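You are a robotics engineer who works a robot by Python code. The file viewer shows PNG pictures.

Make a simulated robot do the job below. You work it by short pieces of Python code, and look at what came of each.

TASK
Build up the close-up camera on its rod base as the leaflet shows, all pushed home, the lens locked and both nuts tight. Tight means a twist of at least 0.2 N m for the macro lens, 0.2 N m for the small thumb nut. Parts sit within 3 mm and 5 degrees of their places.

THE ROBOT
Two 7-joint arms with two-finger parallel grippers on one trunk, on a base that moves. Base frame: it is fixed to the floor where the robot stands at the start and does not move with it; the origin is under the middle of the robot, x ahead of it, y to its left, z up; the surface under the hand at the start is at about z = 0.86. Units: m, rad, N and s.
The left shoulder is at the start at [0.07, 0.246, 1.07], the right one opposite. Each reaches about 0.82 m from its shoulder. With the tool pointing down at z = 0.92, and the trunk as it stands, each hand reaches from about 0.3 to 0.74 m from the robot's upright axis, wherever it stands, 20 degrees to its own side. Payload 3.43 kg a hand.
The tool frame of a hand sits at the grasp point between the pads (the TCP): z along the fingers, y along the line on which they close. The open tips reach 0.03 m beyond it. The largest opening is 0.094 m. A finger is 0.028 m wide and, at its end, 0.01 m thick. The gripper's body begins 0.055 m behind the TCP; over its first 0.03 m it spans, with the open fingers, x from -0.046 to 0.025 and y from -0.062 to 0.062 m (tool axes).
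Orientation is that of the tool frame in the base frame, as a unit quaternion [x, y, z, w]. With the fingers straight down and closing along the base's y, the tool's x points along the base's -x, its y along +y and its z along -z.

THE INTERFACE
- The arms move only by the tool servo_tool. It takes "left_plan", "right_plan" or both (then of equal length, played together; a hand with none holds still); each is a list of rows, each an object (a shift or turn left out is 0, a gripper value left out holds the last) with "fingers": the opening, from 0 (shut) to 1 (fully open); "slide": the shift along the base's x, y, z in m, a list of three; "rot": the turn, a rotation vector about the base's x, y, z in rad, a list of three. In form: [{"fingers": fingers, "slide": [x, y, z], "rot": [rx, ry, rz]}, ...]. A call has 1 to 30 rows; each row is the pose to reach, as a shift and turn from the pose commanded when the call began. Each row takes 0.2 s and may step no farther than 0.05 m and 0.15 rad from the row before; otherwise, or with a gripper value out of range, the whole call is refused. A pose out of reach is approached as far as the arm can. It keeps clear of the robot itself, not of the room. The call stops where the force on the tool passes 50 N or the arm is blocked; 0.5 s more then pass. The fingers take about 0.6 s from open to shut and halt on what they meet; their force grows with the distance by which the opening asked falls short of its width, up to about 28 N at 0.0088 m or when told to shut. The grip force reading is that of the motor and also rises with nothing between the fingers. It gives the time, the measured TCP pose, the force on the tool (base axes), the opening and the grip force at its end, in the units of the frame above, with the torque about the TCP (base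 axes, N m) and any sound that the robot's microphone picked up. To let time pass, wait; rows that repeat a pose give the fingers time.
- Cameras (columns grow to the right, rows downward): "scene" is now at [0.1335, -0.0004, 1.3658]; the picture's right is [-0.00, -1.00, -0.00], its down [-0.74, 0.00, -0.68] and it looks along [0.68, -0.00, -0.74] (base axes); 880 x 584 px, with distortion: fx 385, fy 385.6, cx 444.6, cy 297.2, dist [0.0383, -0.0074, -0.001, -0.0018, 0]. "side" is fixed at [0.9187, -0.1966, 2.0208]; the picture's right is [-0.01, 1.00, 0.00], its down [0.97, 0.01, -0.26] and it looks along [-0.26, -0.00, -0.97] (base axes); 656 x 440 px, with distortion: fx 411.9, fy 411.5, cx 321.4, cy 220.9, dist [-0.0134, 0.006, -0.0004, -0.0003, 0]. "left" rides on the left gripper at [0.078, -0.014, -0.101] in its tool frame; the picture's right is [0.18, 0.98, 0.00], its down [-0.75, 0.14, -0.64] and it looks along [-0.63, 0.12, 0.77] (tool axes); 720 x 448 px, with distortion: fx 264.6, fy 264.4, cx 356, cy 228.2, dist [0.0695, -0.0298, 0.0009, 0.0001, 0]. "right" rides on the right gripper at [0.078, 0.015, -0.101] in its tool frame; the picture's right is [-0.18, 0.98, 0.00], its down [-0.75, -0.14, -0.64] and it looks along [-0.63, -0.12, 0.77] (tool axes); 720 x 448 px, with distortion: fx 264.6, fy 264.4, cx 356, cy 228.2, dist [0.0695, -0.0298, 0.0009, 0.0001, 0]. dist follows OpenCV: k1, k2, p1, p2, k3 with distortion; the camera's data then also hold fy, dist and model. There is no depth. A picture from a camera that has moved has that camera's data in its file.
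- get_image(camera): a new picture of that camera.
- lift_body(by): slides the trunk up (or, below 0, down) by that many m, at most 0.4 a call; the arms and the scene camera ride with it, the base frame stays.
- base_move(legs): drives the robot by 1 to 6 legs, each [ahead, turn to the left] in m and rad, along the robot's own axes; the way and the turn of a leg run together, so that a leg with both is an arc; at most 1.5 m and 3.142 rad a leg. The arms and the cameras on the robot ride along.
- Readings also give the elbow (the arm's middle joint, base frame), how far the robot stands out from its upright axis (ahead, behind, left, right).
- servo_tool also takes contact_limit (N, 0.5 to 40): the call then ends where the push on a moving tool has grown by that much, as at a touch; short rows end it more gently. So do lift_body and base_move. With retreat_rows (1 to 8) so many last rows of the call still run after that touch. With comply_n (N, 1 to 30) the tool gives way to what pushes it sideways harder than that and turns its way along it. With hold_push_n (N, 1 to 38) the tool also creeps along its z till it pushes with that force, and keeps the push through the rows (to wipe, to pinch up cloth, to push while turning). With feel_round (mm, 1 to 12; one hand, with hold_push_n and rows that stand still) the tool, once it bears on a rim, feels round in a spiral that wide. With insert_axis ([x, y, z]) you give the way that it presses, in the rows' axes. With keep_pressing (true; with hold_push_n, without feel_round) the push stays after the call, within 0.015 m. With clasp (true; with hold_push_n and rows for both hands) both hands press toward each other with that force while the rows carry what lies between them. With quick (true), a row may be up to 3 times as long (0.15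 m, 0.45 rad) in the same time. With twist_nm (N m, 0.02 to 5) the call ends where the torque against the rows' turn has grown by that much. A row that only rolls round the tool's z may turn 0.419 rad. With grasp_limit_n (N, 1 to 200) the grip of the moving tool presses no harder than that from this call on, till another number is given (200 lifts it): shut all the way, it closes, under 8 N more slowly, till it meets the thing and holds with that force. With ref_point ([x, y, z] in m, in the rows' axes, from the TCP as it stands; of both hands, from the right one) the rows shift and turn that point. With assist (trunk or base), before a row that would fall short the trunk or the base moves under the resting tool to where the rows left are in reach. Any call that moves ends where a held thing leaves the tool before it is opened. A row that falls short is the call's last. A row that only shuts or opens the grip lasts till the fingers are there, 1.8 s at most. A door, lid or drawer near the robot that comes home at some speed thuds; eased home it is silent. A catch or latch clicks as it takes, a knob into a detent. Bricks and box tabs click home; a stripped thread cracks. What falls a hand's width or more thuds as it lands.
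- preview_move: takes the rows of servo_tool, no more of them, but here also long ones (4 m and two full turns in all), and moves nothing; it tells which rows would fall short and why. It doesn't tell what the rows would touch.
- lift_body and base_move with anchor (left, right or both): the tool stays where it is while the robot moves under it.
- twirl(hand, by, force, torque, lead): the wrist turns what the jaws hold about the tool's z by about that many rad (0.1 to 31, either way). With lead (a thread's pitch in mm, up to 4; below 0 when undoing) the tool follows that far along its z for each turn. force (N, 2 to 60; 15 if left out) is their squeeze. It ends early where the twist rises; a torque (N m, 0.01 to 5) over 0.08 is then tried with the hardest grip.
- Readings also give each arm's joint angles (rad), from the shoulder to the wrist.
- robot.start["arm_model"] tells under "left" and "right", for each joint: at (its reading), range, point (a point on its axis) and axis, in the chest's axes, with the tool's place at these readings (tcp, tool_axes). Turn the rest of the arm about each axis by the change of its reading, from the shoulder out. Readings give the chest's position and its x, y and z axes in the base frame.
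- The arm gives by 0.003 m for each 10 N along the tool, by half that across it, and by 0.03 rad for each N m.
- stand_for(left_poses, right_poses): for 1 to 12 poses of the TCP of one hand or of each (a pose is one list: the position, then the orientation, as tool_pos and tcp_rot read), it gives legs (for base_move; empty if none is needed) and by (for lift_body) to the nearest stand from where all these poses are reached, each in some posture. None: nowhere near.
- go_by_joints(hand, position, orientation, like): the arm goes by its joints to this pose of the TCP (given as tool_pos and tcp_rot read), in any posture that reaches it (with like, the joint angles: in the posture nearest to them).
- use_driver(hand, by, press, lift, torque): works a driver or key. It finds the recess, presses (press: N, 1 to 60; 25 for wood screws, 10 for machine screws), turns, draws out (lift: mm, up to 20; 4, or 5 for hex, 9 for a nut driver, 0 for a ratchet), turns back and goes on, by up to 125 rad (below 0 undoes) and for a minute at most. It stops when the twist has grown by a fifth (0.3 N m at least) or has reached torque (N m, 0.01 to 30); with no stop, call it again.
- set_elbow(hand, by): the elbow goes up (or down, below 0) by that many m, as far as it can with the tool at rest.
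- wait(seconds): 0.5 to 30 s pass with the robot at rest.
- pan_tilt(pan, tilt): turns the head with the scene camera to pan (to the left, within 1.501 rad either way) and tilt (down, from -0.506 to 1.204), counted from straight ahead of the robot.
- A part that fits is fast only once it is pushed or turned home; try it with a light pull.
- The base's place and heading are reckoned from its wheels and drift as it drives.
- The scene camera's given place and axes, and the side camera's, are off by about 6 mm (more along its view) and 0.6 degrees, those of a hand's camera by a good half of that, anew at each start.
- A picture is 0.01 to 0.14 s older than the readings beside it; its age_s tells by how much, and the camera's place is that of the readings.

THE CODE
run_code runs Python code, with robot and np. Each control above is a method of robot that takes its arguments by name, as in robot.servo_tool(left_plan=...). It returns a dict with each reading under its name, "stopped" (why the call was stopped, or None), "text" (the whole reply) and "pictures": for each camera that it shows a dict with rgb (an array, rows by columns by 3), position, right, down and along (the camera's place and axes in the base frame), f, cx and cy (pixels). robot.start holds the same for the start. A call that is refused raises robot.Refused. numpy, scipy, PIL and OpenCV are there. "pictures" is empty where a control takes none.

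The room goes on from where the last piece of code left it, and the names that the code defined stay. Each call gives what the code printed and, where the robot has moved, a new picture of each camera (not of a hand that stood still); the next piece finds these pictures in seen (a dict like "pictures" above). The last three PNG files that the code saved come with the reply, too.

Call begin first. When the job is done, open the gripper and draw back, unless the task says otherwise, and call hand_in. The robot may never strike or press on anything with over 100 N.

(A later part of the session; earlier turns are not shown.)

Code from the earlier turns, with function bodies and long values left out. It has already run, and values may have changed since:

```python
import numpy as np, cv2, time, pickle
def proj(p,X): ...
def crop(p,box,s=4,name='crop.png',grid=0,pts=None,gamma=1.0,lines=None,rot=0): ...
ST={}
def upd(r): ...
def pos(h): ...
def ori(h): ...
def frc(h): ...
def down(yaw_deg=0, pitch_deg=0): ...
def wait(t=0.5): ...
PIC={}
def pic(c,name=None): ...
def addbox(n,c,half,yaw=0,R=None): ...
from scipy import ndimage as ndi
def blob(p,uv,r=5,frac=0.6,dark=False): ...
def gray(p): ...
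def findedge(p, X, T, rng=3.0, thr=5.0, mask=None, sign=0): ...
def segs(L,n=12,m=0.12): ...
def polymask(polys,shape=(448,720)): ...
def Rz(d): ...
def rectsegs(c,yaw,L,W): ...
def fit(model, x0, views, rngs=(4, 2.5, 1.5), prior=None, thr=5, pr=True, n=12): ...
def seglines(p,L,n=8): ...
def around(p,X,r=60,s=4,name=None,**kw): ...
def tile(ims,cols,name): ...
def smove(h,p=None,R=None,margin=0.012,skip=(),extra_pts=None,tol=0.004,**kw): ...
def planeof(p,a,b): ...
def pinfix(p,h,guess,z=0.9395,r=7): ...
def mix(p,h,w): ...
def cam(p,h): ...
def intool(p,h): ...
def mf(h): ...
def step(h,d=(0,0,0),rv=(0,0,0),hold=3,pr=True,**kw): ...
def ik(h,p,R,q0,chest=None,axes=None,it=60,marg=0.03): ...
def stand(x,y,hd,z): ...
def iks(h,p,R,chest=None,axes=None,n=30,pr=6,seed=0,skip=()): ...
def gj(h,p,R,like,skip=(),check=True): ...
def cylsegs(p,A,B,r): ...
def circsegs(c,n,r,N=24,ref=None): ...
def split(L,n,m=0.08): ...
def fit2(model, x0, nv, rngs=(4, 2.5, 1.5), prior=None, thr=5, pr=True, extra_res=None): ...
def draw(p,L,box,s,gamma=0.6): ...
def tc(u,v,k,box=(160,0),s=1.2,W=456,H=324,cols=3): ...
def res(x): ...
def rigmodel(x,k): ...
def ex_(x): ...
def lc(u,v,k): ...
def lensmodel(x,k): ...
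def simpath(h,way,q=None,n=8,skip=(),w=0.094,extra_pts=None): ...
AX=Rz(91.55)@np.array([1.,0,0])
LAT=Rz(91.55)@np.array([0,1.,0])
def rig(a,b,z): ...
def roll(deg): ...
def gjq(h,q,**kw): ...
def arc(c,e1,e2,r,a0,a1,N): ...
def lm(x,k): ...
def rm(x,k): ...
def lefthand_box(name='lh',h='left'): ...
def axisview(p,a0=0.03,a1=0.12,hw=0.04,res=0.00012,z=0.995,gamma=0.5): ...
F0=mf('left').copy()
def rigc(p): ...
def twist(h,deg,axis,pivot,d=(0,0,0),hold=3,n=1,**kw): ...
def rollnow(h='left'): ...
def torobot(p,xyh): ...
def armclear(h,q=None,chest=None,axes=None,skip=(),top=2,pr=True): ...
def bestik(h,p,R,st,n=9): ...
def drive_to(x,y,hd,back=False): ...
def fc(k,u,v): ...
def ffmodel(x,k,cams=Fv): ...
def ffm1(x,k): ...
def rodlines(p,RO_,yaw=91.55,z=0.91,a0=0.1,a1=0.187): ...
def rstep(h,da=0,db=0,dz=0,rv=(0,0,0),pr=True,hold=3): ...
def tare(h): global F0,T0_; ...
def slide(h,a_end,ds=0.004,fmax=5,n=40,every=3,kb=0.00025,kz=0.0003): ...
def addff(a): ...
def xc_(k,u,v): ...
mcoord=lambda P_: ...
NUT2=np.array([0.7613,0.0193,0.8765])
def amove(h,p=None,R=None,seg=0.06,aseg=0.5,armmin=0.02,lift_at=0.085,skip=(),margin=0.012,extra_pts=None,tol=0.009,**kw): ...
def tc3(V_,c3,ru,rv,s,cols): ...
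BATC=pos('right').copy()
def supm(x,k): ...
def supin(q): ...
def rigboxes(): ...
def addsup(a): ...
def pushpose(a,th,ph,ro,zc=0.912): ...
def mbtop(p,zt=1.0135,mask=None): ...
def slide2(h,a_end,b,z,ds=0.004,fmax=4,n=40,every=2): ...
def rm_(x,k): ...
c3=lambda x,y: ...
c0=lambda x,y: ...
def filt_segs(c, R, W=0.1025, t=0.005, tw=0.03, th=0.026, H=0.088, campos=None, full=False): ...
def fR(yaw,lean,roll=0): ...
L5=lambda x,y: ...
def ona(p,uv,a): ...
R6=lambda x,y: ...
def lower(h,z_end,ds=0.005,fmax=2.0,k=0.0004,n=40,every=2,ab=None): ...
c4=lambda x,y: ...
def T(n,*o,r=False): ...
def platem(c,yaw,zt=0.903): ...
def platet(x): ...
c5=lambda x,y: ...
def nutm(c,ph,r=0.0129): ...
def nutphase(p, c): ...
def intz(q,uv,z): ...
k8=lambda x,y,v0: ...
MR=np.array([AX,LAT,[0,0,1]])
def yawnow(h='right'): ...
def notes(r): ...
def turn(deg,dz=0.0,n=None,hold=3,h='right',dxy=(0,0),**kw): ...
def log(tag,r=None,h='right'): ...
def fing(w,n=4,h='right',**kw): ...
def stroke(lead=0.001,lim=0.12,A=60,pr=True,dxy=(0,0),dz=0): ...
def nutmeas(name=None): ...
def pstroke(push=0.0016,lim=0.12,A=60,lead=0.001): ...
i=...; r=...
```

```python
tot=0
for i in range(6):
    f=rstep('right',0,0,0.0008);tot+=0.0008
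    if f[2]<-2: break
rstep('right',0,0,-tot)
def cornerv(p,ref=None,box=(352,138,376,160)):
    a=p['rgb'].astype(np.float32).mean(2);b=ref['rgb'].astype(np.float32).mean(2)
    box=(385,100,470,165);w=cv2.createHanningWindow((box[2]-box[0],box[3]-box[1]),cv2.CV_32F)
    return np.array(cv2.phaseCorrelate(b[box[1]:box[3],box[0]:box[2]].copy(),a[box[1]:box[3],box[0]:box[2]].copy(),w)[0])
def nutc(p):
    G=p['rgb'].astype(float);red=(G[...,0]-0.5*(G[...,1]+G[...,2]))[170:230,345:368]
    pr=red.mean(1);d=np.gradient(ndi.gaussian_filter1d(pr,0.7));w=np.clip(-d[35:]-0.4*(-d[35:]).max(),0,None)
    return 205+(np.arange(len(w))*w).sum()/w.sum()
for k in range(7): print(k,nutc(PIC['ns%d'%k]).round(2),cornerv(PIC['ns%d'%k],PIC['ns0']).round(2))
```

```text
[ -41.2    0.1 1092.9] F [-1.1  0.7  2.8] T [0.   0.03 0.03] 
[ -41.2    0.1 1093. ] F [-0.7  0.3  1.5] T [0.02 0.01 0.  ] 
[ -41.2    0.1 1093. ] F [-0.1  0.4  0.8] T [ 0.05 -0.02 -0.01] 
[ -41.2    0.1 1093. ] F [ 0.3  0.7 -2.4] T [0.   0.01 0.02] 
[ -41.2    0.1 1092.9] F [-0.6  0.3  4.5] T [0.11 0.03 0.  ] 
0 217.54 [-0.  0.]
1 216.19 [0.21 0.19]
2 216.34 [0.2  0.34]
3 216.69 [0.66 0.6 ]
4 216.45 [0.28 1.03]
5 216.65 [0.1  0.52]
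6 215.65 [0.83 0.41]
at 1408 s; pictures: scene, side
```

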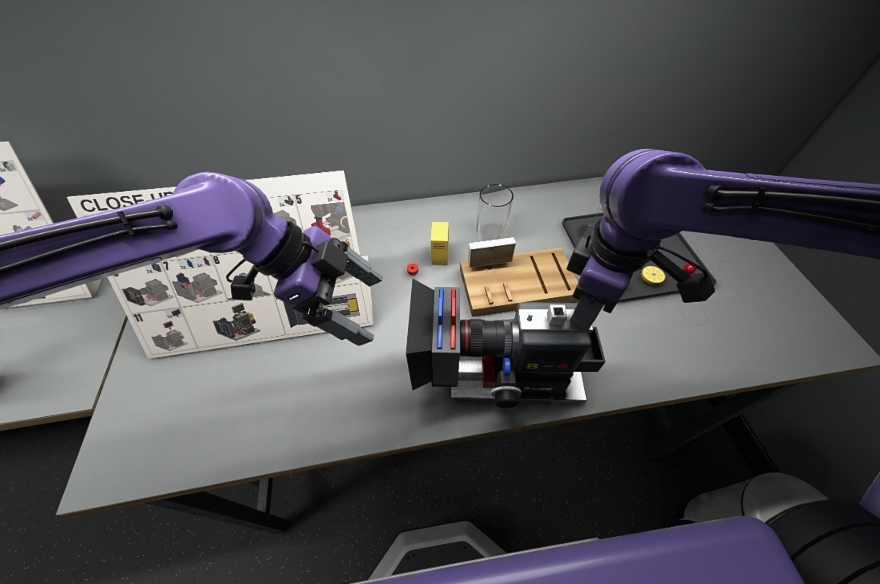

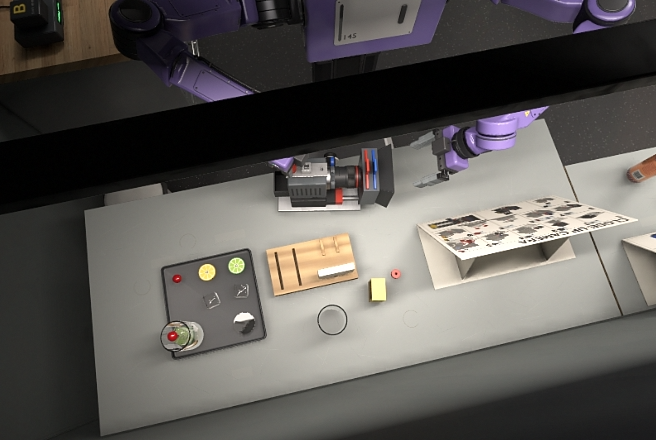

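```python
def run_strokes(n,tag,lim=0.12,zmin=1.088,ref=217.3):
    ld=0.001
    for i in range(n):
        r,f1,f,t=pstroke(push=0.001,lead=ld,lim=lim);p,u=nutmeas(tag+'%d'%i);v=nutc(p);print('    pushed',f1.round(1),v.round(2),cornerv(p,PIC['ns0']).round(2))
        if r['stopped'] or t[2]>lim: return True,i
        ld=0.001+np.clip((ref-v)*0.0015,-0.001,0.003)
        if pos('right')[2]<zmin: ld=0
    return False,i
step('right',[0,0,0.0006],pr=False)
hit,i=run_strokes(12,'nt')
tile([crop(PIC[k],(310,135,410,235),6,None,gamma=0.7) for k in('ns0','nt%d'%i)],2,'a.png')
```

```text
turn yaw 61.6 [ -41.7   -2.2 1093.9] F [-0.8  0.7  3.1] T [ 0.05 -0.01  0.  ] 0.025 27.8
    pushed [ 0.6 -1.8  3.3] 216.46 [0.39 0.69]
turn yaw 61.6 [ -41.6   -1.3 1092.1] F [-1.4  0.6  6. ] T [ 0.02 -0.03  0.03] 0.0233 28.0
    pushed [-0.5 -1.9  3.4] 216.26 [0.41 0.79]
turn yaw 61.3 [ -40.7   -0.6 1094.1] F [-0.6  0.5  3.5] T [-0.02 -0.02  0.03] 0.0244 27.5
    pushed [-0.9 -0.1  2.8] 215.86 [0.05 0.45]
turn yaw 61.6 [ -40.    -0.4 1093.4] F [-0.2  0.2  2.7] T [ 0.03 -0.02 -0.04] 0.0248 27.8
    pushed [-0.6  0.2  2.7] 215.83 [-0.48  0.72]
turn yaw 61.6 [ -40.4   -1.  1092.8] F [-0.7  0.2  5.5] T [-0.01 -0.01  0.03] 0.0237 28.6
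    pushed [-0.8  0.3  3.3] 216.1 [0.35 0.6 ]
turn yaw 61.6 [ -40.    -1.2 1091.6] F [-0.6  0.9  5.5] T [ 0.06 -0.    0.03] 0.0245 27.9
    pushed [-0.5 -0.   3. ] 216.47 [0.59 0.88]
turn yaw 61.4 [ -41.7   -1.  1090. ] F [-0.4  0.1  3.6] T [ 0.    0.   -0.02] 0.025 28.2
    pushed [-0.8 -1.5  3.4] 217.64 [0.64 0.92]
turn yaw 61.5 [ -40.6   -1.5 1090. ] F [1.7 0.3 2.9] T [ 0.    0.01 -0.01] 0.0232 28.1
    pushed [-0.   0.1  2.8] 217.32 [0.79 0.39]
turn yaw 61.2 [ -42.    -1.9 1088.7] F [-0.3  0.4  0.6] T [-0.02 -0.02  0.01] 0.0232 28.6
    pushed [-0.5 -1.6  2.2] 218.36 [1.37 0.88]
turn yaw 88.4 [ -40.6   -1.9 1089.8] F [-0.3  0.1  0.5] T [ 0.    0.   -0.09] 0.0233 27.8 stopped in row 3 (right hand): the torque grew by the amount asked; the commanded pose is now the measured one
    pushed [-1.  -1.3  3. ] 218.65 [-2.85 -1.72]
at 1478 s; pictures: scene, right, side, a.png
```

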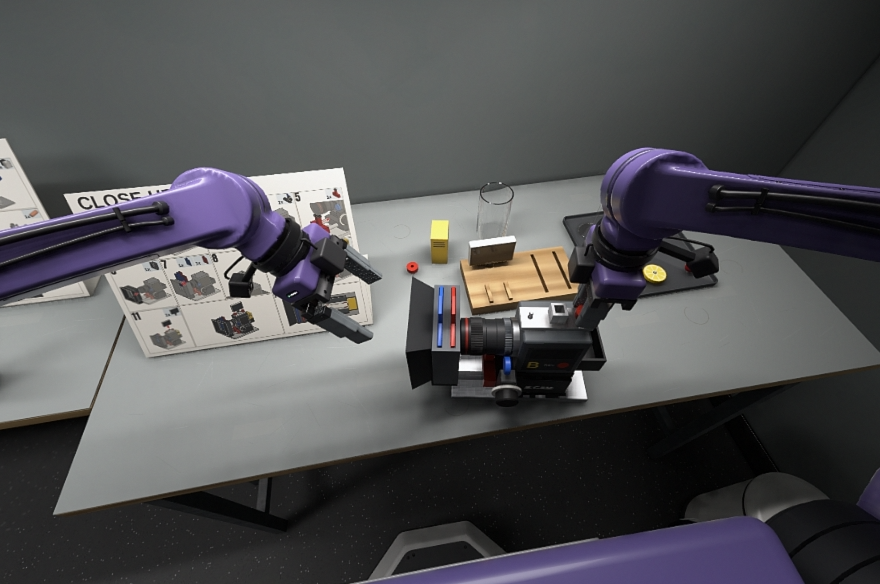

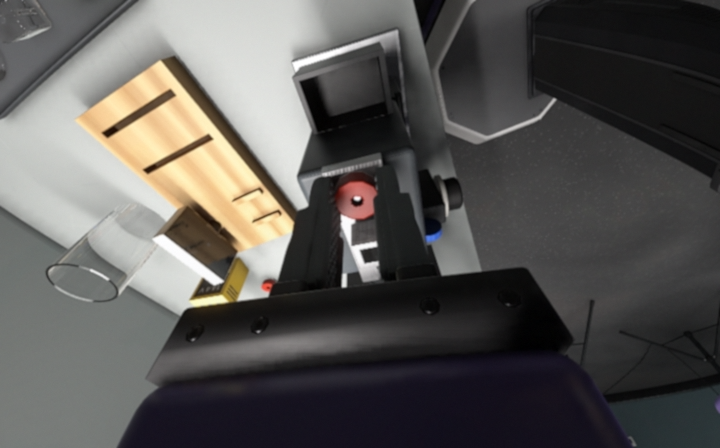

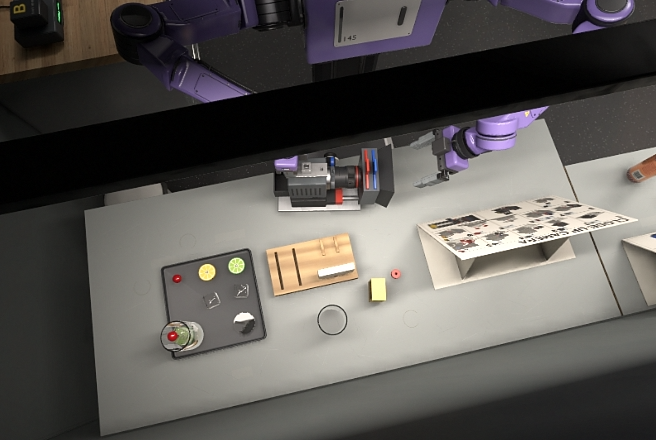

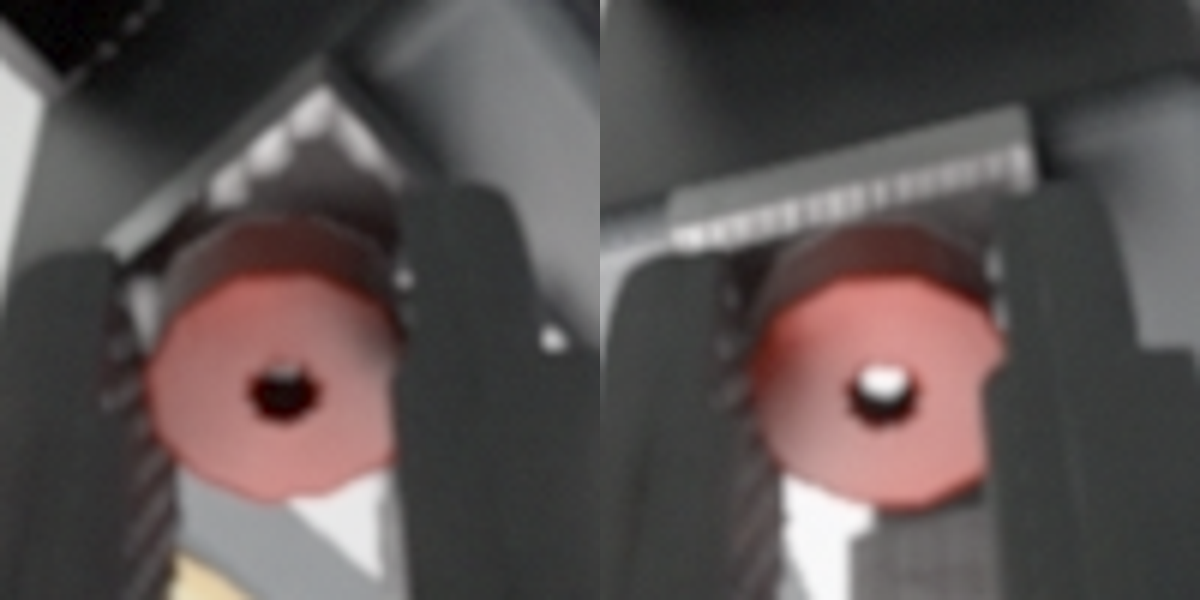

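```python
def avgT(n=4,h='right'):
    L=[]
    for i in range(n):
        r=upd(robot.servo_tool(**{h+'_plan':[{'slide':[0,0,0]}]}));L.append(ST[h+'_ft_torque'])
        if notes(r): print(notes(r))
    return np.mean(L,0)-T0_
def tighten(goal=0.30,ymin=62,n=40):
    d=1.0;last=None
    for i in range(n):
        r=turn(-d,0,hold=2);t=avgT(3)[2];print('yaw %.1f'%yawnow(),'Tz %.3f'%t,(MR@(mf('right')-F0)).round(1),ST['right_opening'],*notes(r))
        if t>goal: return True
        if yawnow()<ymin: return False
        if last is not None and t-last<0.02 and t<goal-0.08: d=min(d*1.5,3)
        else: d=1.0 if t<goal-0.08 else 0.7
        last=t
    return False
print(avgT())
print(tighten())
```

```text
[ 0.0175 -0.0225 -0.0542]
yaw 87.7 Tz 0.033 [0.  0.4 0.4] 0.0233
yaw 87.1 Tz 0.067 [-0.1  0.3  0.6] 0.0232
yaw 85.9 Tz 0.053 [-0.2  0.4  0.1] 0.0232
yaw 84.5 Tz 0.067 [-0.7 -0.1  0.4] 0.0232
yaw 82.3 Tz 0.063 [-0.1  0.4  0.4] 0.0232
yaw 79.4 Tz 0.057 [-0.2  0.4  0.5] 0.0232
yaw 76.0 Tz 0.063 [-0.7  0.6  0. ] 0.0232
yaw 73.2 Tz 0.067 [-0.5  0.6  0.6] 0.0232
yaw 70.5 Tz 0.060 [-0.3  0.8  0.8] 0.0232
yaw 67.2 Tz 0.070 [0.3 0.3 0.5] 0.0232
yaw 64.1 Tz 0.053 [-0.6  1.1 -0.2] 0.0232
yaw 61.3 Tz 0.097 [-0.1  0.4  0.6] 0.0232
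False
at 1498 s; pictures: scene, right, side
```

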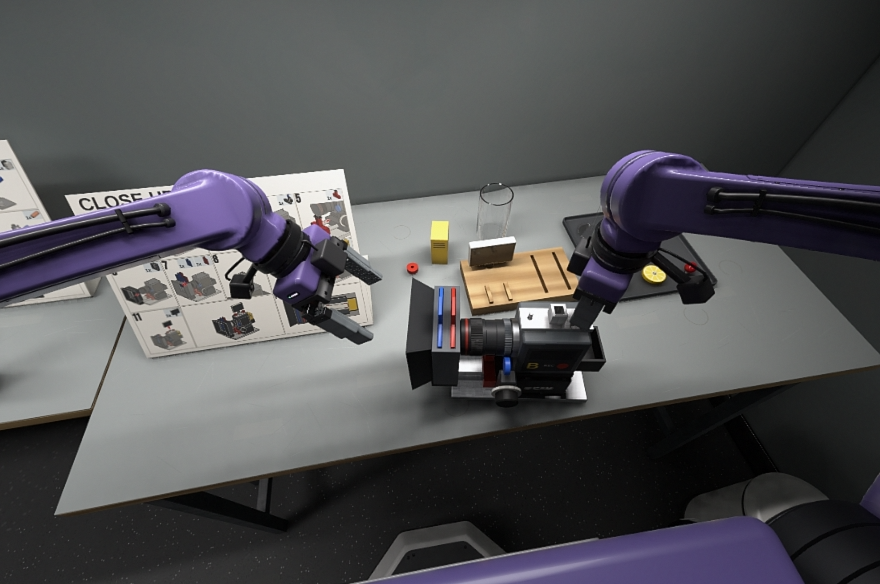

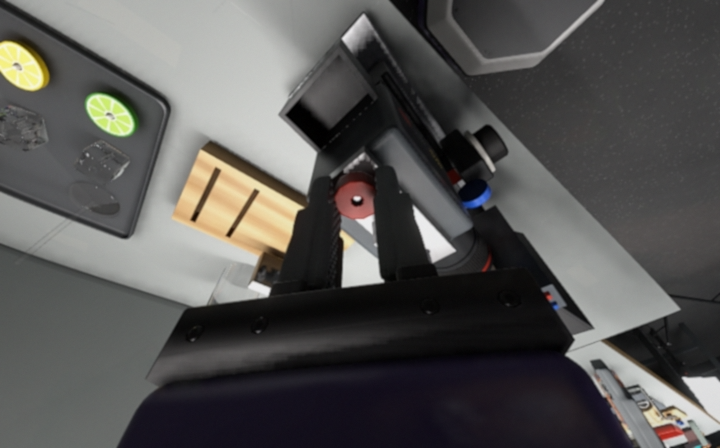

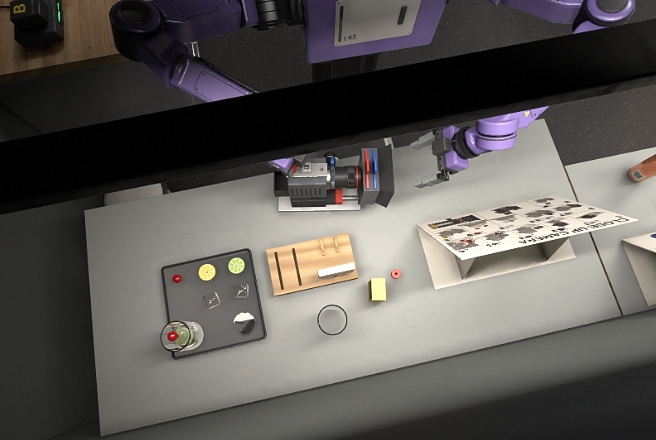

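```python
def regrip(to=121.55,dz=0.0):
    r=fing(0.031,n=4)
    r=turn(to-yawnow(),dz,hold=2)
    if r['stopped']: log('back',r);raise Exception('stopped going back')
    r=fing(0.0,n=6);return r
def slowstroke(lim=0.11,d=5,ymin=62.5,lead=0.001):
    L=[]
    while yawnow()>ymin:
        r=turn(-d,-lead*d/360,hold=1);t=0.5*(avgT(1)[2]+0)+0.5*(np.array(r['right_ft_torque'])[2]-T0_[2]);L.append(round(float(t),2))
        if notes(r): print(notes(r))
        if t>lim:
            t=avgT(3)[2];L.append(('avg',round(float(t),3)))
            if t>lim: print(L);log('rise');return True
    print(L);log('end');return False
for k in range(8):
    regrip()
    if slowstroke(): break
p=pic('right','nu');print(nutc(p));crop(p,(310,135,410,235),8,'a.png',gamma=0.7)
```

```text
[0.03, -0.02, 0.15, ('avg', 0.02), 0.15, ('avg', 0.067), 0.15, ('avg', 0.033), 0.14, ('avg', 0.057), 0.15, ('avg', 0.067), 0.18, ('avg', 0.06), 0.19, ('avg', 0.063), 0.18, ('avg', 0.08), 0.2, ('avg', 0.1), 0.2, ('avg', 0.103)]
end yaw 61.6 [ -40.    -0.7 1089.6] F [-0.4  3.1  0.4] T [ 0.02 -0.    0.11] 0.023 28.2
[0.05, -0.08, 0.17, ('avg', 0.093), 0.2, ('avg', 0.087), 0.22, ('avg', 0.093), 0.21, ('avg', 0.09), 0.23, ('avg', 0.093), 0.25, ('avg', 0.13)]
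rise yaw 82.0 [ -42.2   -0.2 1089.8] F [-0.2  3.2 -0.1] T [0.05 0.02 0.12] 0.0233 28.0
219.50468328688345
at 1541 s; pictures: scene, right, side, a.png
```

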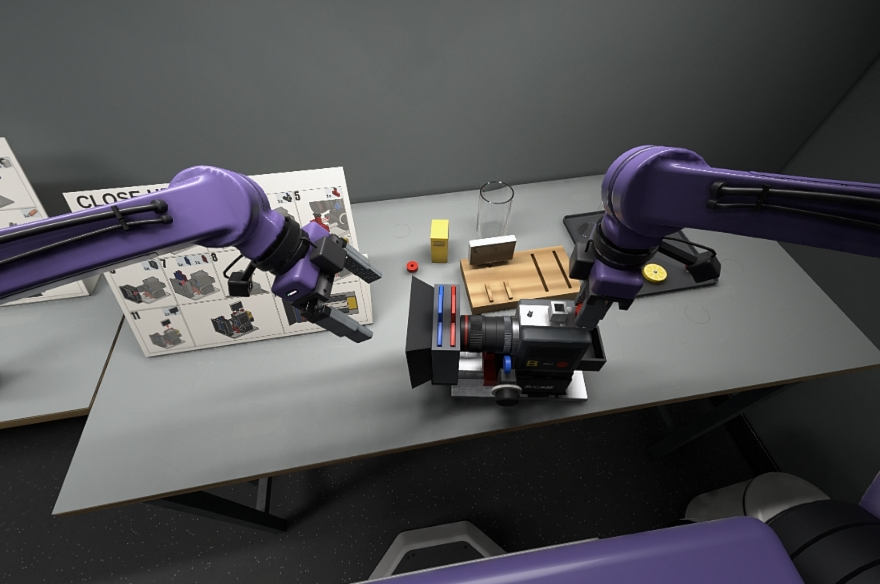

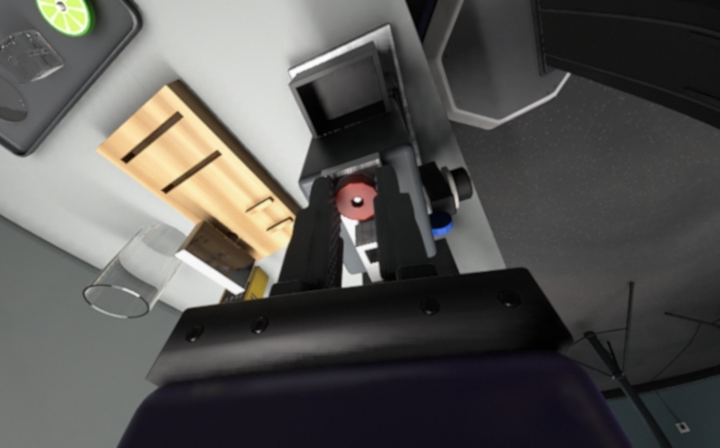

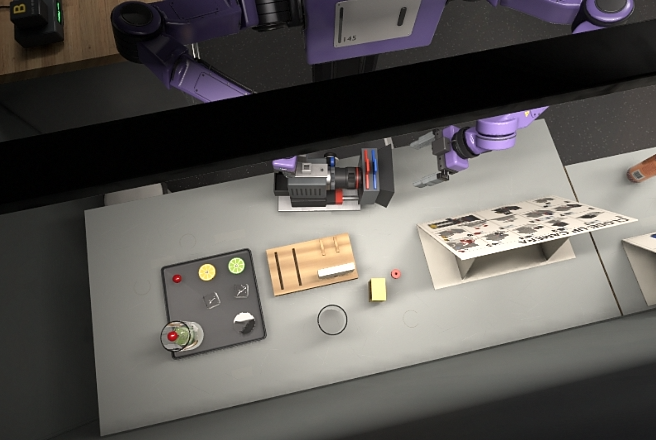

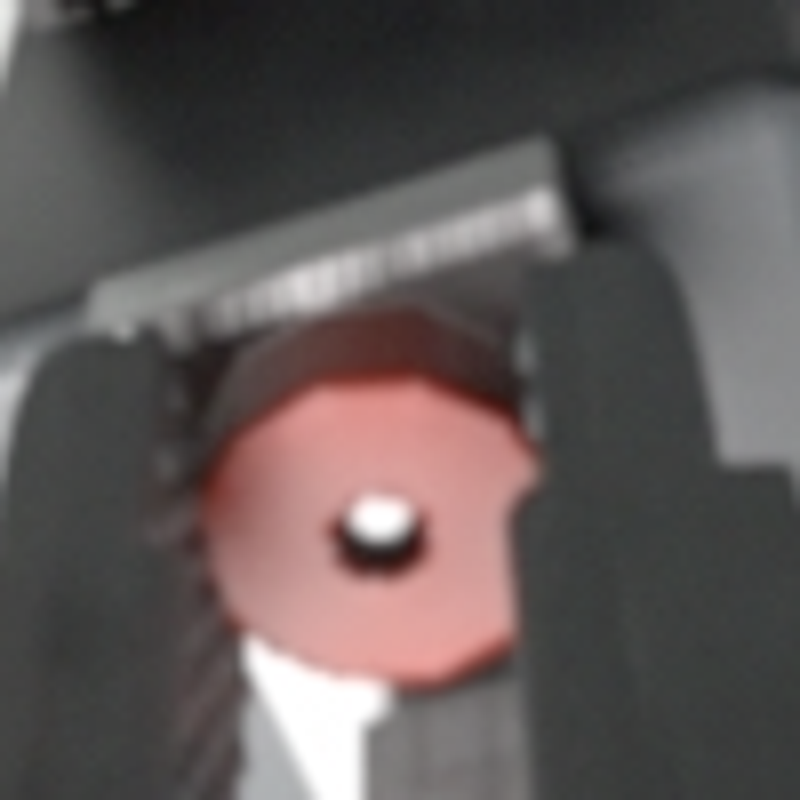

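```python
print(ST['chest position'],ST['trunk travel'] if 'trunk travel' in ST else '')
rstep('right',0,0.0008,0)
def tstroke(goal=0.28,d=3,ymin=63):
    while yawnow()>ymin:
        r=turn(-d,0,hold=1);t0=np.array(r['right_ft_torque'])[2]-T0_[2];wait(0.5);t=avgT(3)[2]
        print('yaw %.1f'%yawnow(),'peak %.2f rest %.3f'%(t0,t),(MR@(mf('right')-F0)).round(1),ST['right_opening'],*notes(r))
        if t>goal or t0>0.5: return True
    return False
done=tstroke()
if not done:
    regrip();done=tstroke()
print(done)
```

```text
[0.0862, -0.098, 1.2474] 
[ -42.2    0.2 1089.7] F [0.1 1.9 0.6] T [-0.09  0.02  0.08] 
yaw 78.9 peak 0.30 rest 0.103 [ 0.3  2.6 -0.4] 0.0233
yaw 76.0 peak 0.25 rest 0.097 [-0.   3.2  0.1] 0.0233
yaw 73.0 peak 0.34 rest 0.120 [0.4 3.1 0.5] 0.0235
yaw 70.2 peak 0.34 rest 0.093 [0.2 3.2 0.3] 0.0235
yaw 67.0 peak 0.30 rest 0.107 [-0.1  3.3 -0. ] 0.0235
yaw 64.0 peak 0.34 rest 0.137 [-0.6  3.3 -0.3] 0.0235
yaw 61.2 peak 0.31 rest 0.117 [0.  3.4 0.2] 0.0235
yaw 118.8 peak 0.08 rest -0.027 [-0.9  0.1  1. ] 0.0245
yaw 115.7 peak -0.04 rest -0.047 [-1.1  0.4  0.1] 0.0242
yaw 112.7 peak -0.04 rest -0.077 [-0.6  0.7  0.5] 0.0236
yaw 109.8 peak 0.12 rest 0.040 [-0.3  0.3  0.5] 0.0231
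yaw 107.1 peak 0.28 rest 0.100 [-0.7  0.9  1. ] 0.0231
yaw 104.1 peak 0.33 rest 0.093 [-0.2  0.5  0.2] 0.0234
yaw 101.1 peak 0.37 rest 0.113 [-0.4  0.8  0.8] 0.0234
yaw 98.0 peak 0.39 rest 0.113 [-0.2  0.7  0.4] 0.0234
yaw 94.8 peak 0.37 rest 0.090 [-0.1  0.3  0.3] 0.0234
yaw 91.9 peak 0.37 rest 0.097 [-0.3  0.4  0.1] 0.0234
yaw 89.2 peak 0.37 rest 0.083 [-0.2  0.1  0.8] 0.0234
yaw 85.7 peak 0.40 rest 0.097 [-0.3 -0.   0.3] 0.0235
yaw 82.8 peak 0.41 rest 0.107 [-0.5  0.2  0.4] 0.0235
yaw 79.7 peak 0.42 rest 0.097 [-0.6  0.5  1. ] 0.0235
yaw 77.0 peak 0.41 rest 0.117 [-0.5  0.4  0.7] 0.0235
yaw 73.9 peak 0.40 rest 0.120 [0.1 0.  0.9] 0.0235
yaw 71.0 peak 0.46 rest 0.133 [-0.2  0.4  0.9] 0.0235
yaw 67.7 peak 0.39 rest 0.143 [-0.2  3.1  0.2] 0.0239
yaw 64.7 peak 0.36 rest 0.137 [-0.   2.7  0.3] 0.0238
yaw 61.8 peak 0.33 rest 0.157 [0.  3.6 0.6] 0.0243
False
at 1601 s; pictures: scene, right, side
```

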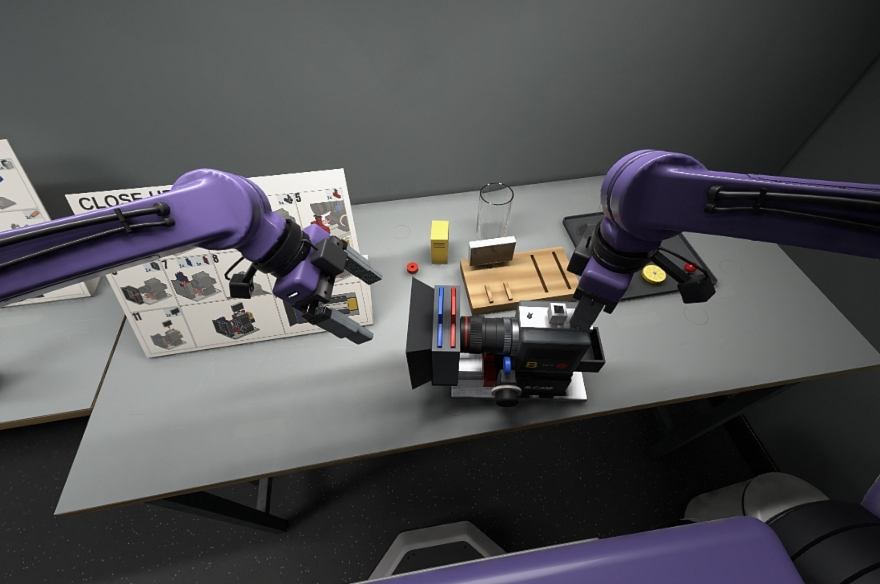

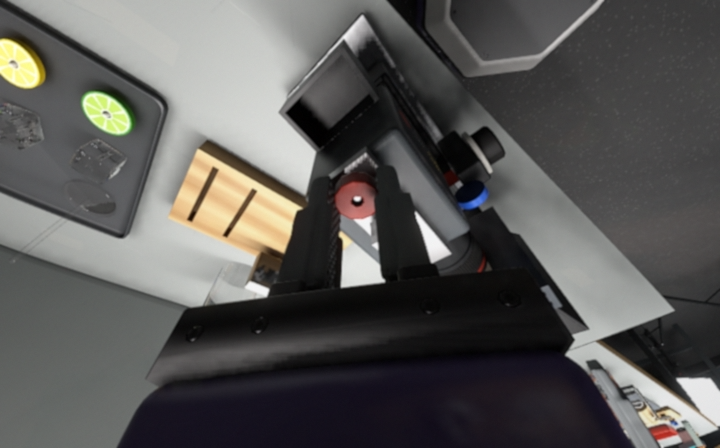

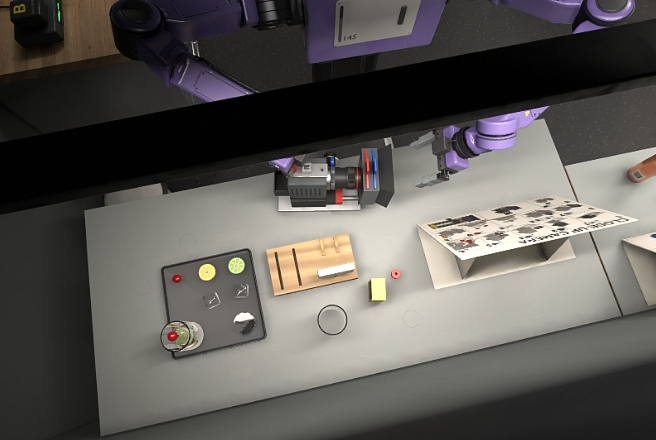

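```python
r=fing(0.031,n=4);r=turn(97-yawnow(),0,hold=2);print(avgT(4))
Tb=np.mean([upd(robot.servo_tool(right_plan=[{'slide':[0,0,0]}]))['right_ft_torque'] for i in range(4)],0);print(Tb)
r=fing(0.0,n=6);log('shut',r)
for i in range(8):
    t0=ST['time_s'];r=turn(-1.0,0,n=4,hold=0);print('dt %.2f'%(ST['time_s']-t0),'yaw %.1f'%yawnow(),'Tz %.2f'%(r['right_ft_torque'][2]-Tb[2]),ST['right_opening'],*notes(r))
    if r['right_ft_torque'][2]-Tb[2]>0.4: break
for i in range(5):
    r=upd(robot.servo_tool(right_plan=[{'slide':[0,0,0]}]));print(ST['time_s'],'yaw %.1f'%yawnow(),'%.2f'%(r['right_ft_torque'][2]-Tb[2]))
```

```text
[-0.0025  0.02    0.0158]
[0.0025 0.     0.0075]
shut yaw 96.7 [ -40.9   -0.7 1089.8] F [-0.3  0.4  0.7] T [ 0.01 -0.05 -0.02] 0.0248 27.7
dt 1.70 yaw 96.0 Tz 0.16 0.0248
dt 1.00 yaw 95.4 Tz 0.17 0.0249
dt 0.90 yaw 94.6 Tz 0.21 0.0249
dt 1.10 yaw 93.4 Tz 0.24 0.0249
dt 0.80 yaw 92.6 Tz 0.21 0.0249
dt 1.20 yaw 91.0 Tz 0.17 0.0249
dt 1.00 yaw 90.4 Tz 0.18 0.0249
dt 0.90 yaw 89.5 Tz 0.15 0.0249
1616.7 yaw 89.4 0.14
1617.0 yaw 89.4 0.11
1617.3 yaw 89.4 0.10
1617.6 yaw 89.4 0.10
1617.9 yaw 89.4 0.09
at 1618 s; pictures: scene, right, side
```

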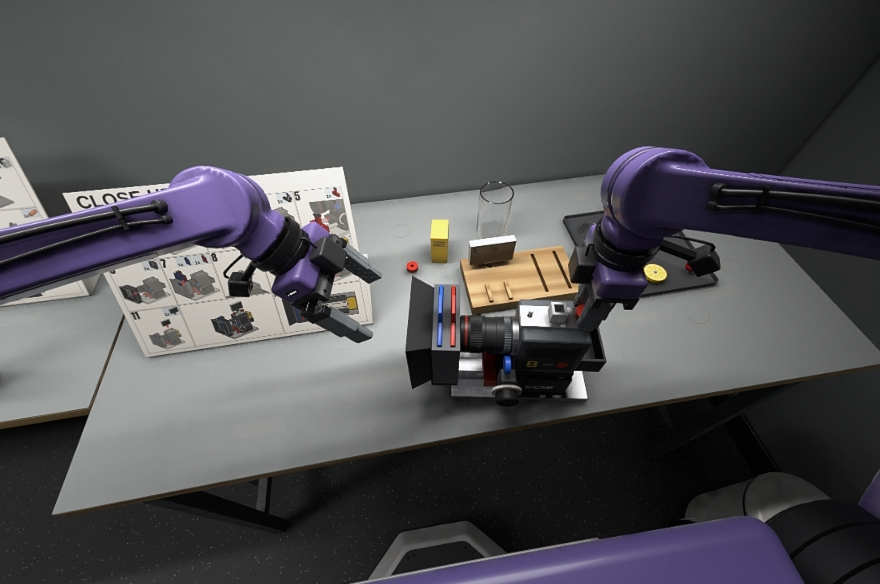

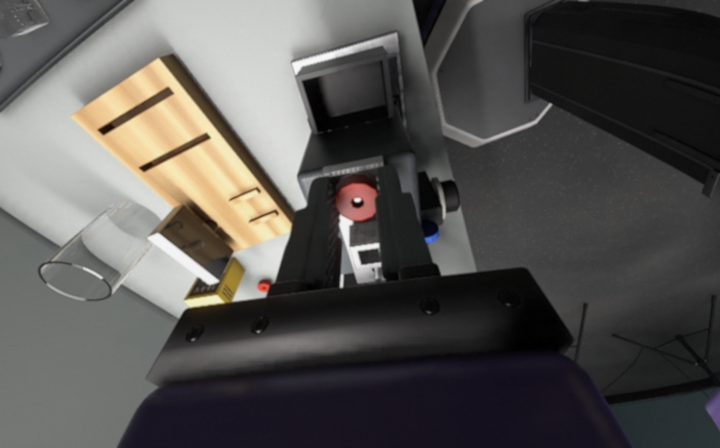

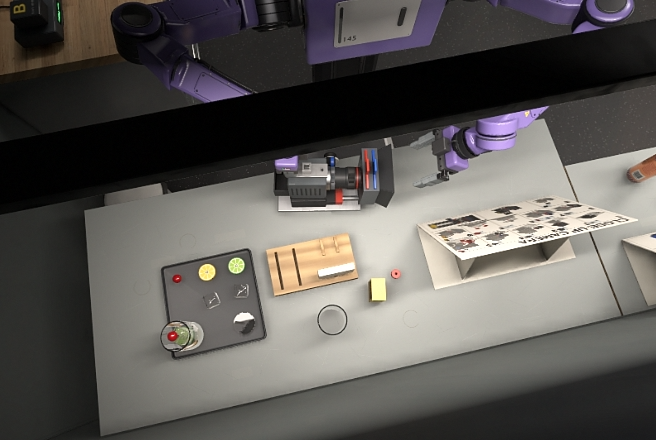

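```python
NC=rig(-0.0405,-0.0012,1.0695)
def lookphase(NC,name=None,dz=0.022):
    r=fing(0.034,n=4);step('right',[0,0,dz],pr=False,hold=3)
    p=cam(pic('right',name),'right');c=np.array(NC,float)
    for k in range(3):
        r0,dxy,ph,amp=nutphase(p,c);c[:2]+=dxy
    step('right',[0,0,-dz],pr=False,hold=3)
    print('nut r %.4f'%r0,'centre',(rigc(c)*1000).round(1),'phase %.1f'%ph,'amp %.3f mm'%(amp*1000),'hand yaw %.1f'%yawnow());return ph
ph0=lookphase(NC,'np0')
r=fing(0.0,n=6);log('shut',r)
for i in range(8):
    r=turn(-1.0,0,n=4,hold=0);print('yaw %.1f'%yawnow(),'Tz %.2f'%(r['right_ft_torque'][2]-Tb[2]),ST['right_opening'],*notes(r))
ph1=lookphase(NC,'np1')
tile([around(cam(PIC[k],'right'),NC,35,9,None,gamma=0.7) for k in('np0','np1')],2,'a.png')
```

```text
nut r 0.0128 centre [ -39.3   -0.5 1069.5] phase -0.4 amp 0.101 mm hand yaw 88.8
shut yaw 88.9 [ -41.6   -0.3 1090.1] F [-0.5  0.7  0.4] T [-0.01 -0.03 -0.03] 0.0248 28.1
yaw 87.9 Tz 0.09 0.0248
yaw 87.1 Tz 0.14 0.0248
yaw 86.2 Tz 0.14 0.0248
yaw 85.1 Tz 0.10 0.0247
yaw 84.6 Tz 0.14 0.0247
yaw 83.2 Tz 0.09 0.0248
yaw 81.9 Tz 0.05 0.0248
yaw 81.2 Tz 0.08 0.0247
nut r 0.0128 centre [ -39.8    0.2 1069.5] phase -0.2 amp 0.100 mm hand yaw 80.8
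at 1636 s; pictures: scene, right, side, a.png
```

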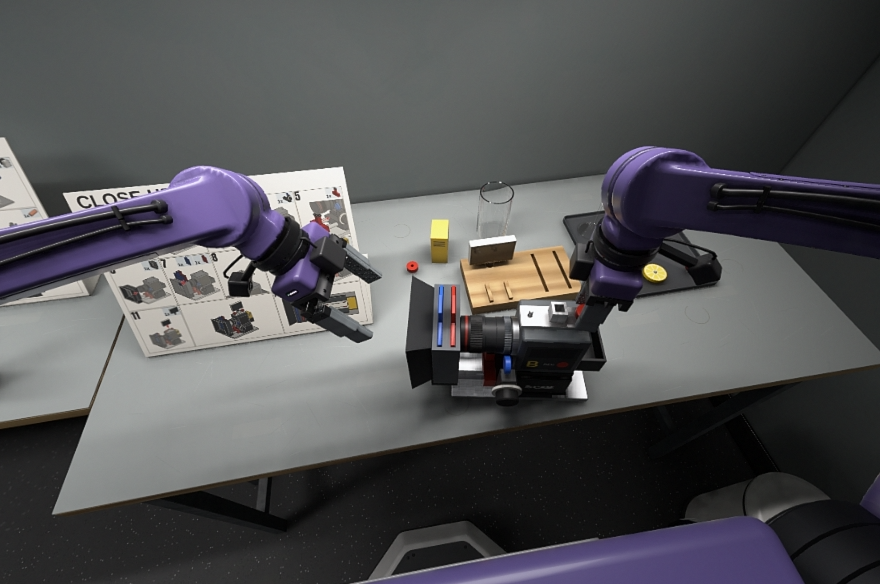

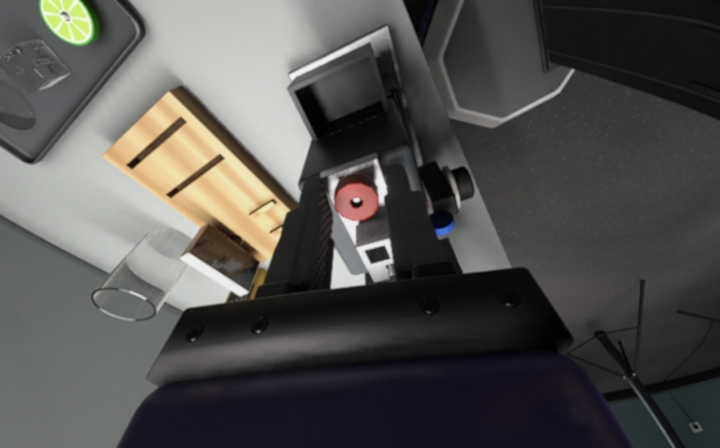

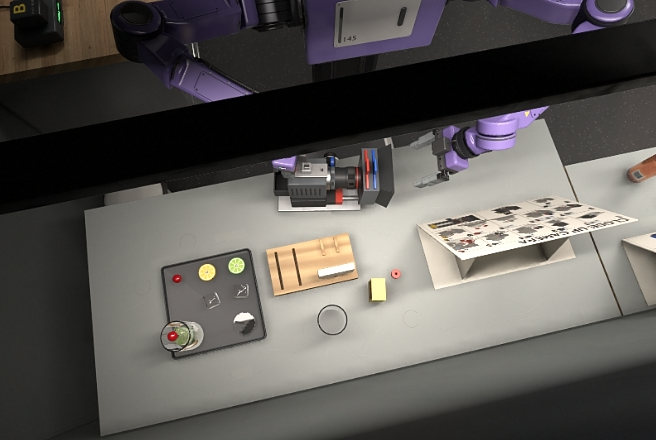

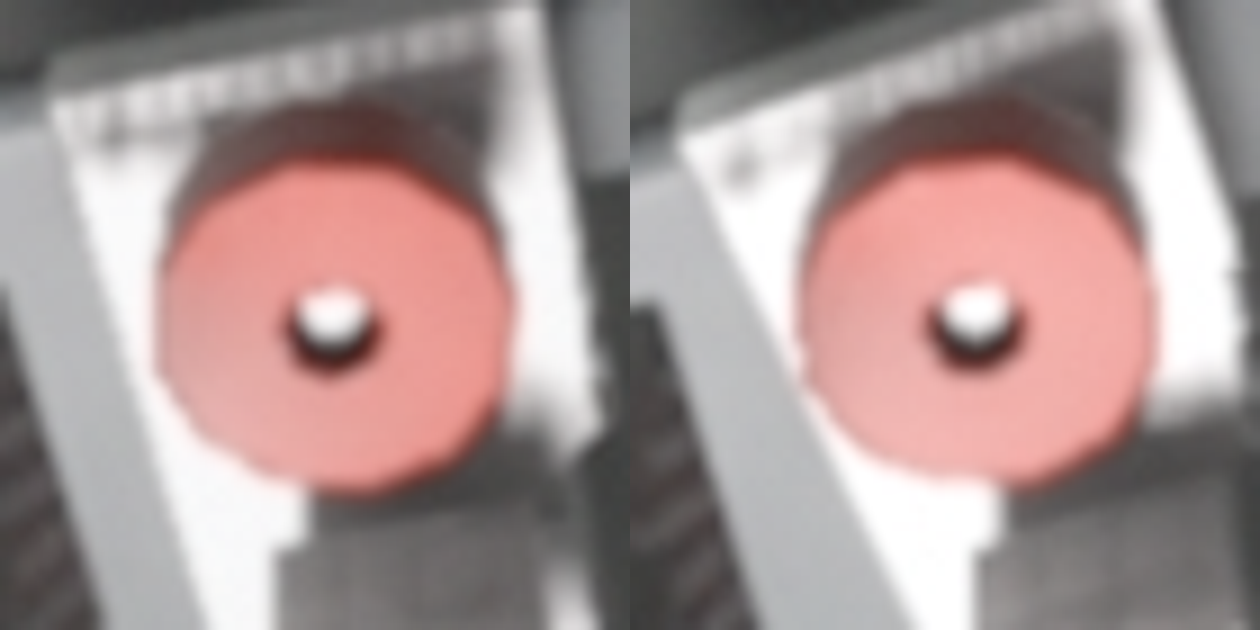

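```python
r=turn(118-yawnow(),0,hold=2)
r=fing(0.0,n=6);log('shut',r)
for i in range(9):
    r=turn(-1.0,0,n=2,hold=0);t=r['right_ft_torque'][2]-Tb[2];print('yaw %.1f'%yawnow(),'Tz %.2f'%t,ST['right_opening'],(MR@(frc('right')-F0)).round(1),*notes(r))
    if t>0.42: break
for i in range(4):
    r=upd(robot.servo_tool(right_plan=[{'slide':[0,0,0]}]));print(ST['time_s'],'yaw %.1f'%yawnow(),'%.2f'%(r['right_ft_torque'][2]-Tb[2]))
ph2=lookphase(NC,'np2')
```

```text
shut yaw 118.2 [ -41.7   -0.9 1089.5] F [-0.2 -1.2  0.8] T [-0.01 -0.03 -0.03] 0.0236 28.2
yaw 116.9 Tz -0.09 0.0233 [ 0.5 -2.1  1.2]
yaw 116.5 Tz -0.06 0.0237 [ 0.7 -1.2  1. ]
yaw 115.4 Tz 0.03 0.0232 [-1.1  0.6  1.4]
yaw 114.6 Tz 0.07 0.0231 [-0.  -0.8  0.9]
yaw 113.8 Tz 0.14 0.0231 [-0.5  0.6  1.6]
yaw 112.8 Tz 0.21 0.0234 [-0.8  0.6  0.9]
yaw 111.8 Tz 0.25 0.0234 [-1.7  0.9  1.8]
yaw 111.0 Tz 0.30 0.0234 [-0.4 -0.2 -0.1]
yaw 110.0 Tz 0.34 0.0234 [-0.6  0.5  0.6]
1644.6 yaw 109.7 0.21
1644.9 yaw 109.4 0.18
1645.2 yaw 109.4 0.12
1645.5 yaw 109.4 0.14
nut r 0.0128 centre [ -38.6   -0.6 1069.5] phase -1.5 amp 0.115 mm hand yaw 109.2
at 1649 s; pictures: scene, right, side
```

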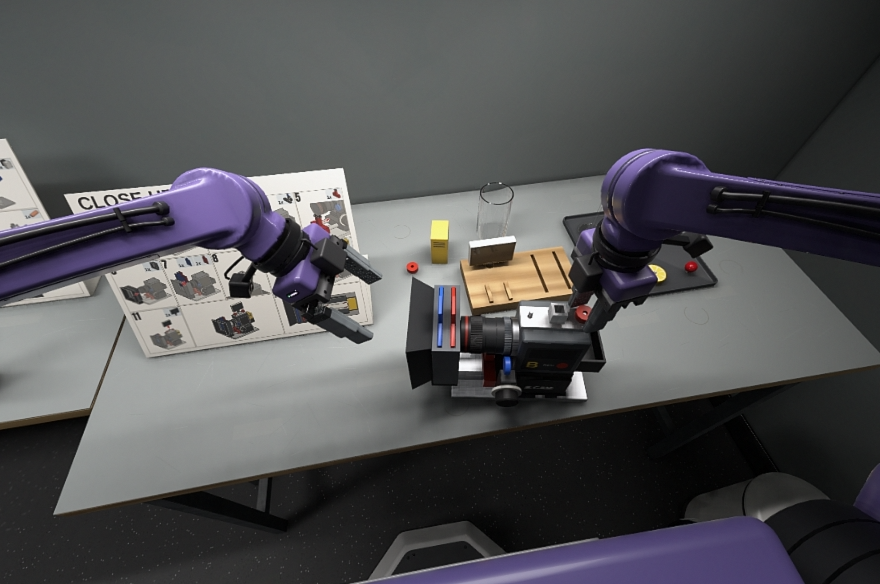

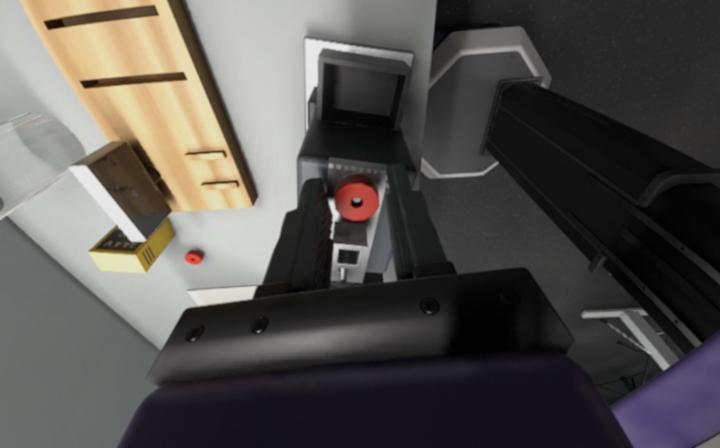

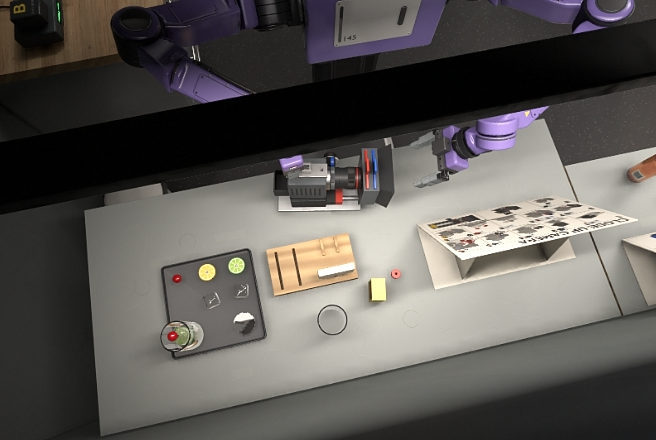

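```python
step('right',[0,0,0.03],pr=False);addbox('nutR',rig(-0.040,-0.001,1.061),[0.013,0.013,0.009],92)
amove('right',rig(-0.05,-0.03,1.17),down(91.55))
amove('left',[0.42,0.20,1.17],down(-40,15))
print(NUT2,BATC,ST['robot x, y, heading'],ST['chest position'])
for hd in(24,28,32):
    st=(0.086,-0.098,hd,1.25);print('heading',hd)
    for n,p_,R_ in[('nut2',[0.761,0.019,0.896],down(91.55)),('nut2 b',[0.761,0.019,0.896],down(-88)),('batt',[0.81,-0.04,0.947],down(-88.45)),('batt2',[0.81,-0.04,0.947],down(91.55)),('mon',[0.763,-0.153,0.965],down(103)),('studF',rig(0.036,0,1.09),down(91.55)),('pocket',rig(-0.07,0,1.06),down(91.55)),('pocket2',rig(-0.07,0,1.06),down(-88.45)),('sock',rig(0,0,1.15),down(91.55))]:
        print('  ',n,bestik('right',np.array(p_),R_,st))
```

```text
[0.7613 0.0193 0.8765] [ 0.8094 -0.0396  0.9485] [0.085, -0.0987, 0.202] [0.0861, -0.0981, 1.248]
heading 24
   nut2 ((0.0314, 'wrist', 'leaflet'), array([ 1.49,  0.03,  0.68,  0.46, -0.38, -1.35, -0.52]), array([ 0.51, -0.17,  1.2 ]))
   nut2 b ((0.0314, 'wrist', 'leaflet'), array([ 1.54, -0.12,  0.06,  0.45,  0.29, -1.29,  2.46]), array([ 0.5 , -0.15,  1.21]))
   batt ((0.0888, 'upper', 'studF'), array([ 1.55, -0.08, -0.39,  0.33,  0.83, -1.48,  2.34]), array([ 0.51, -0.17,  1.22]))
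   batt2 ((0.0892, 'upper', 'studF'), array([ 1.56, -0.07, -0.36,  0.34,  0.81, -1.48, -0.8 ]), array([ 0.51, -0.17,  1.22]))
   mon ((0.1353, 'wrist', 'glass'), array([ 2.08,  0.24,  0.06,  1.26,  0.03, -0.96, -1.15]), array([ 0.52, -0.25,  1.36]))
   studF ((0.1533, 'wrist', 'socket'), array([ 2.94,  0.9 ,  0.2 ,  2.37, -0.76, -1.27, -0.  ]), array([ 0.4 , -0.47,  1.43]))
   pocket ((0.1258, 'wrist', 'nutR'), array([ 2.93,  0.04, -0.44,  2.43,  0.27, -0.59, -1.57]), array([ 0.34, -0.28,  1.53]))
   pocket2 ((0.126, 'wrist', 'nutR'), array([ 2.67,  2.03,  0.6 ,  2.43, -0.8 , -2.5 , -2.75]), array([ 0.33, -0.55,  1.14]))
   sock ((0.2115, 'wrist', 'socket'), array([ 2.92,  1.43,  0.51,  2.36, -0.58, -2.06,  0.37]), array([ 0.4 , -0.54,  1.3 ]))
heading 28
   nut2 ((0.0315, 'wrist', 'leaflet'), array([ 1.6 ,  0.19,  0.66,  0.73, -0.46, -1.23, -0.47]), array([ 0.54, -0.18,  1.24]))
   nut2 b ((0.0314, 'wrist', 'leaflet'), array([ 1.69, -0.04,  0.03,  0.73,  0.27, -1.12,  2.4 ]), array([ 0.51, -0.13,  1.25]))
   batt ((0.1002, 'wrist', 'leaflet'), array([ 1.71, -0.08, -0.41,  0.67,  0.84, -1.3 ,  2.18]), array([ 0.52, -0.14,  1.26]))
   batt2 ((0.1002, 'wrist', 'leaflet'), array([ 1.74,  0.11,  0.09,  0.67,  0.23, -1.26, -0.79]), array([ 0.53, -0.17,  1.27]))
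   mon ((0.1353, 'wrist', 'glass'), array([ 2.14,  0.31, -0.  ,  1.35,  0.01, -0.91, -1.17]), array([ 0.52, -0.24,  1.37]))
   studF ((0.1534, 'wrist', 'socket'), array([ 1.95,  1.53,  1.3 ,  2.43, -0.82, -1.99,  0.45]), array([ 0.43, -0.52,  1.26]))
   pocket ((0.126, 'wrist', 'nutR'), array([ 2.92, -0.03, -0.57,  2.47,  0.44, -0.59, -1.77]), array([ 0.34, -0.25,  1.53]))
   pocket2 ((0.1259, 'wrist', 'nutR'), array([ 2.93, -0.02, -0.57,  2.48,  0.41, -0.59,  1.4 ]), array([ 0.34, -0.25,  1.53]))
   sock ((0.2064, 'fore2', 'nutR'), array([ 2.11,  1.63,  1.37,  2.41, -0.5 , -2.29,  0.54]), array([ 0.41, -0.53,  1.25]))
heading 32
   nut2 ((0.0314, 'wrist', 'leaflet'), array([ 1.77,  0.04,  0.03,  0.9 ,  0.23, -1.02, -0.77]), array([ 0.53, -0.13,  1.28]))
   nut2 b ((0.0313, 'wrist', 'leaflet'), array([ 1.73, -0.19, -0.42,  0.9 ,  0.86, -1.08,  2.14]), array([ 0.5 , -0.08,  1.27]))
   batt ((0.1002, 'wrist', 'leaflet'), array([ 1.8 , -0.04, -0.43,  0.86,  0.84, -1.2 ,  2.09]), array([ 0.52, -0.12,  1.29]))
   batt2 ((0.1002, 'wrist', 'leaflet'), array([ 1.73, -0.14, -0.68,  0.86,  1.16, -1.28, -1.12]), array([ 0.51, -0.1 ,  1.27]))
   mon ((0.1351, 'wrist', 'glass'), array([ 2.11,  0.04, -0.42,  1.43,  0.74, -0.91, -1.63]), array([ 0.51, -0.15,  1.38]))
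   studF None
   pocket None
   pocket2 None
   sock ((0.198, 'fore2', 'nutR'), array([ 2.14,  1.77,  1.38,  2.46, -0.42, -2.41,  0.62]), array([ 0.41, -0.53,  1.23]))
at 1655 s; pictures: scene, right, left, side
```

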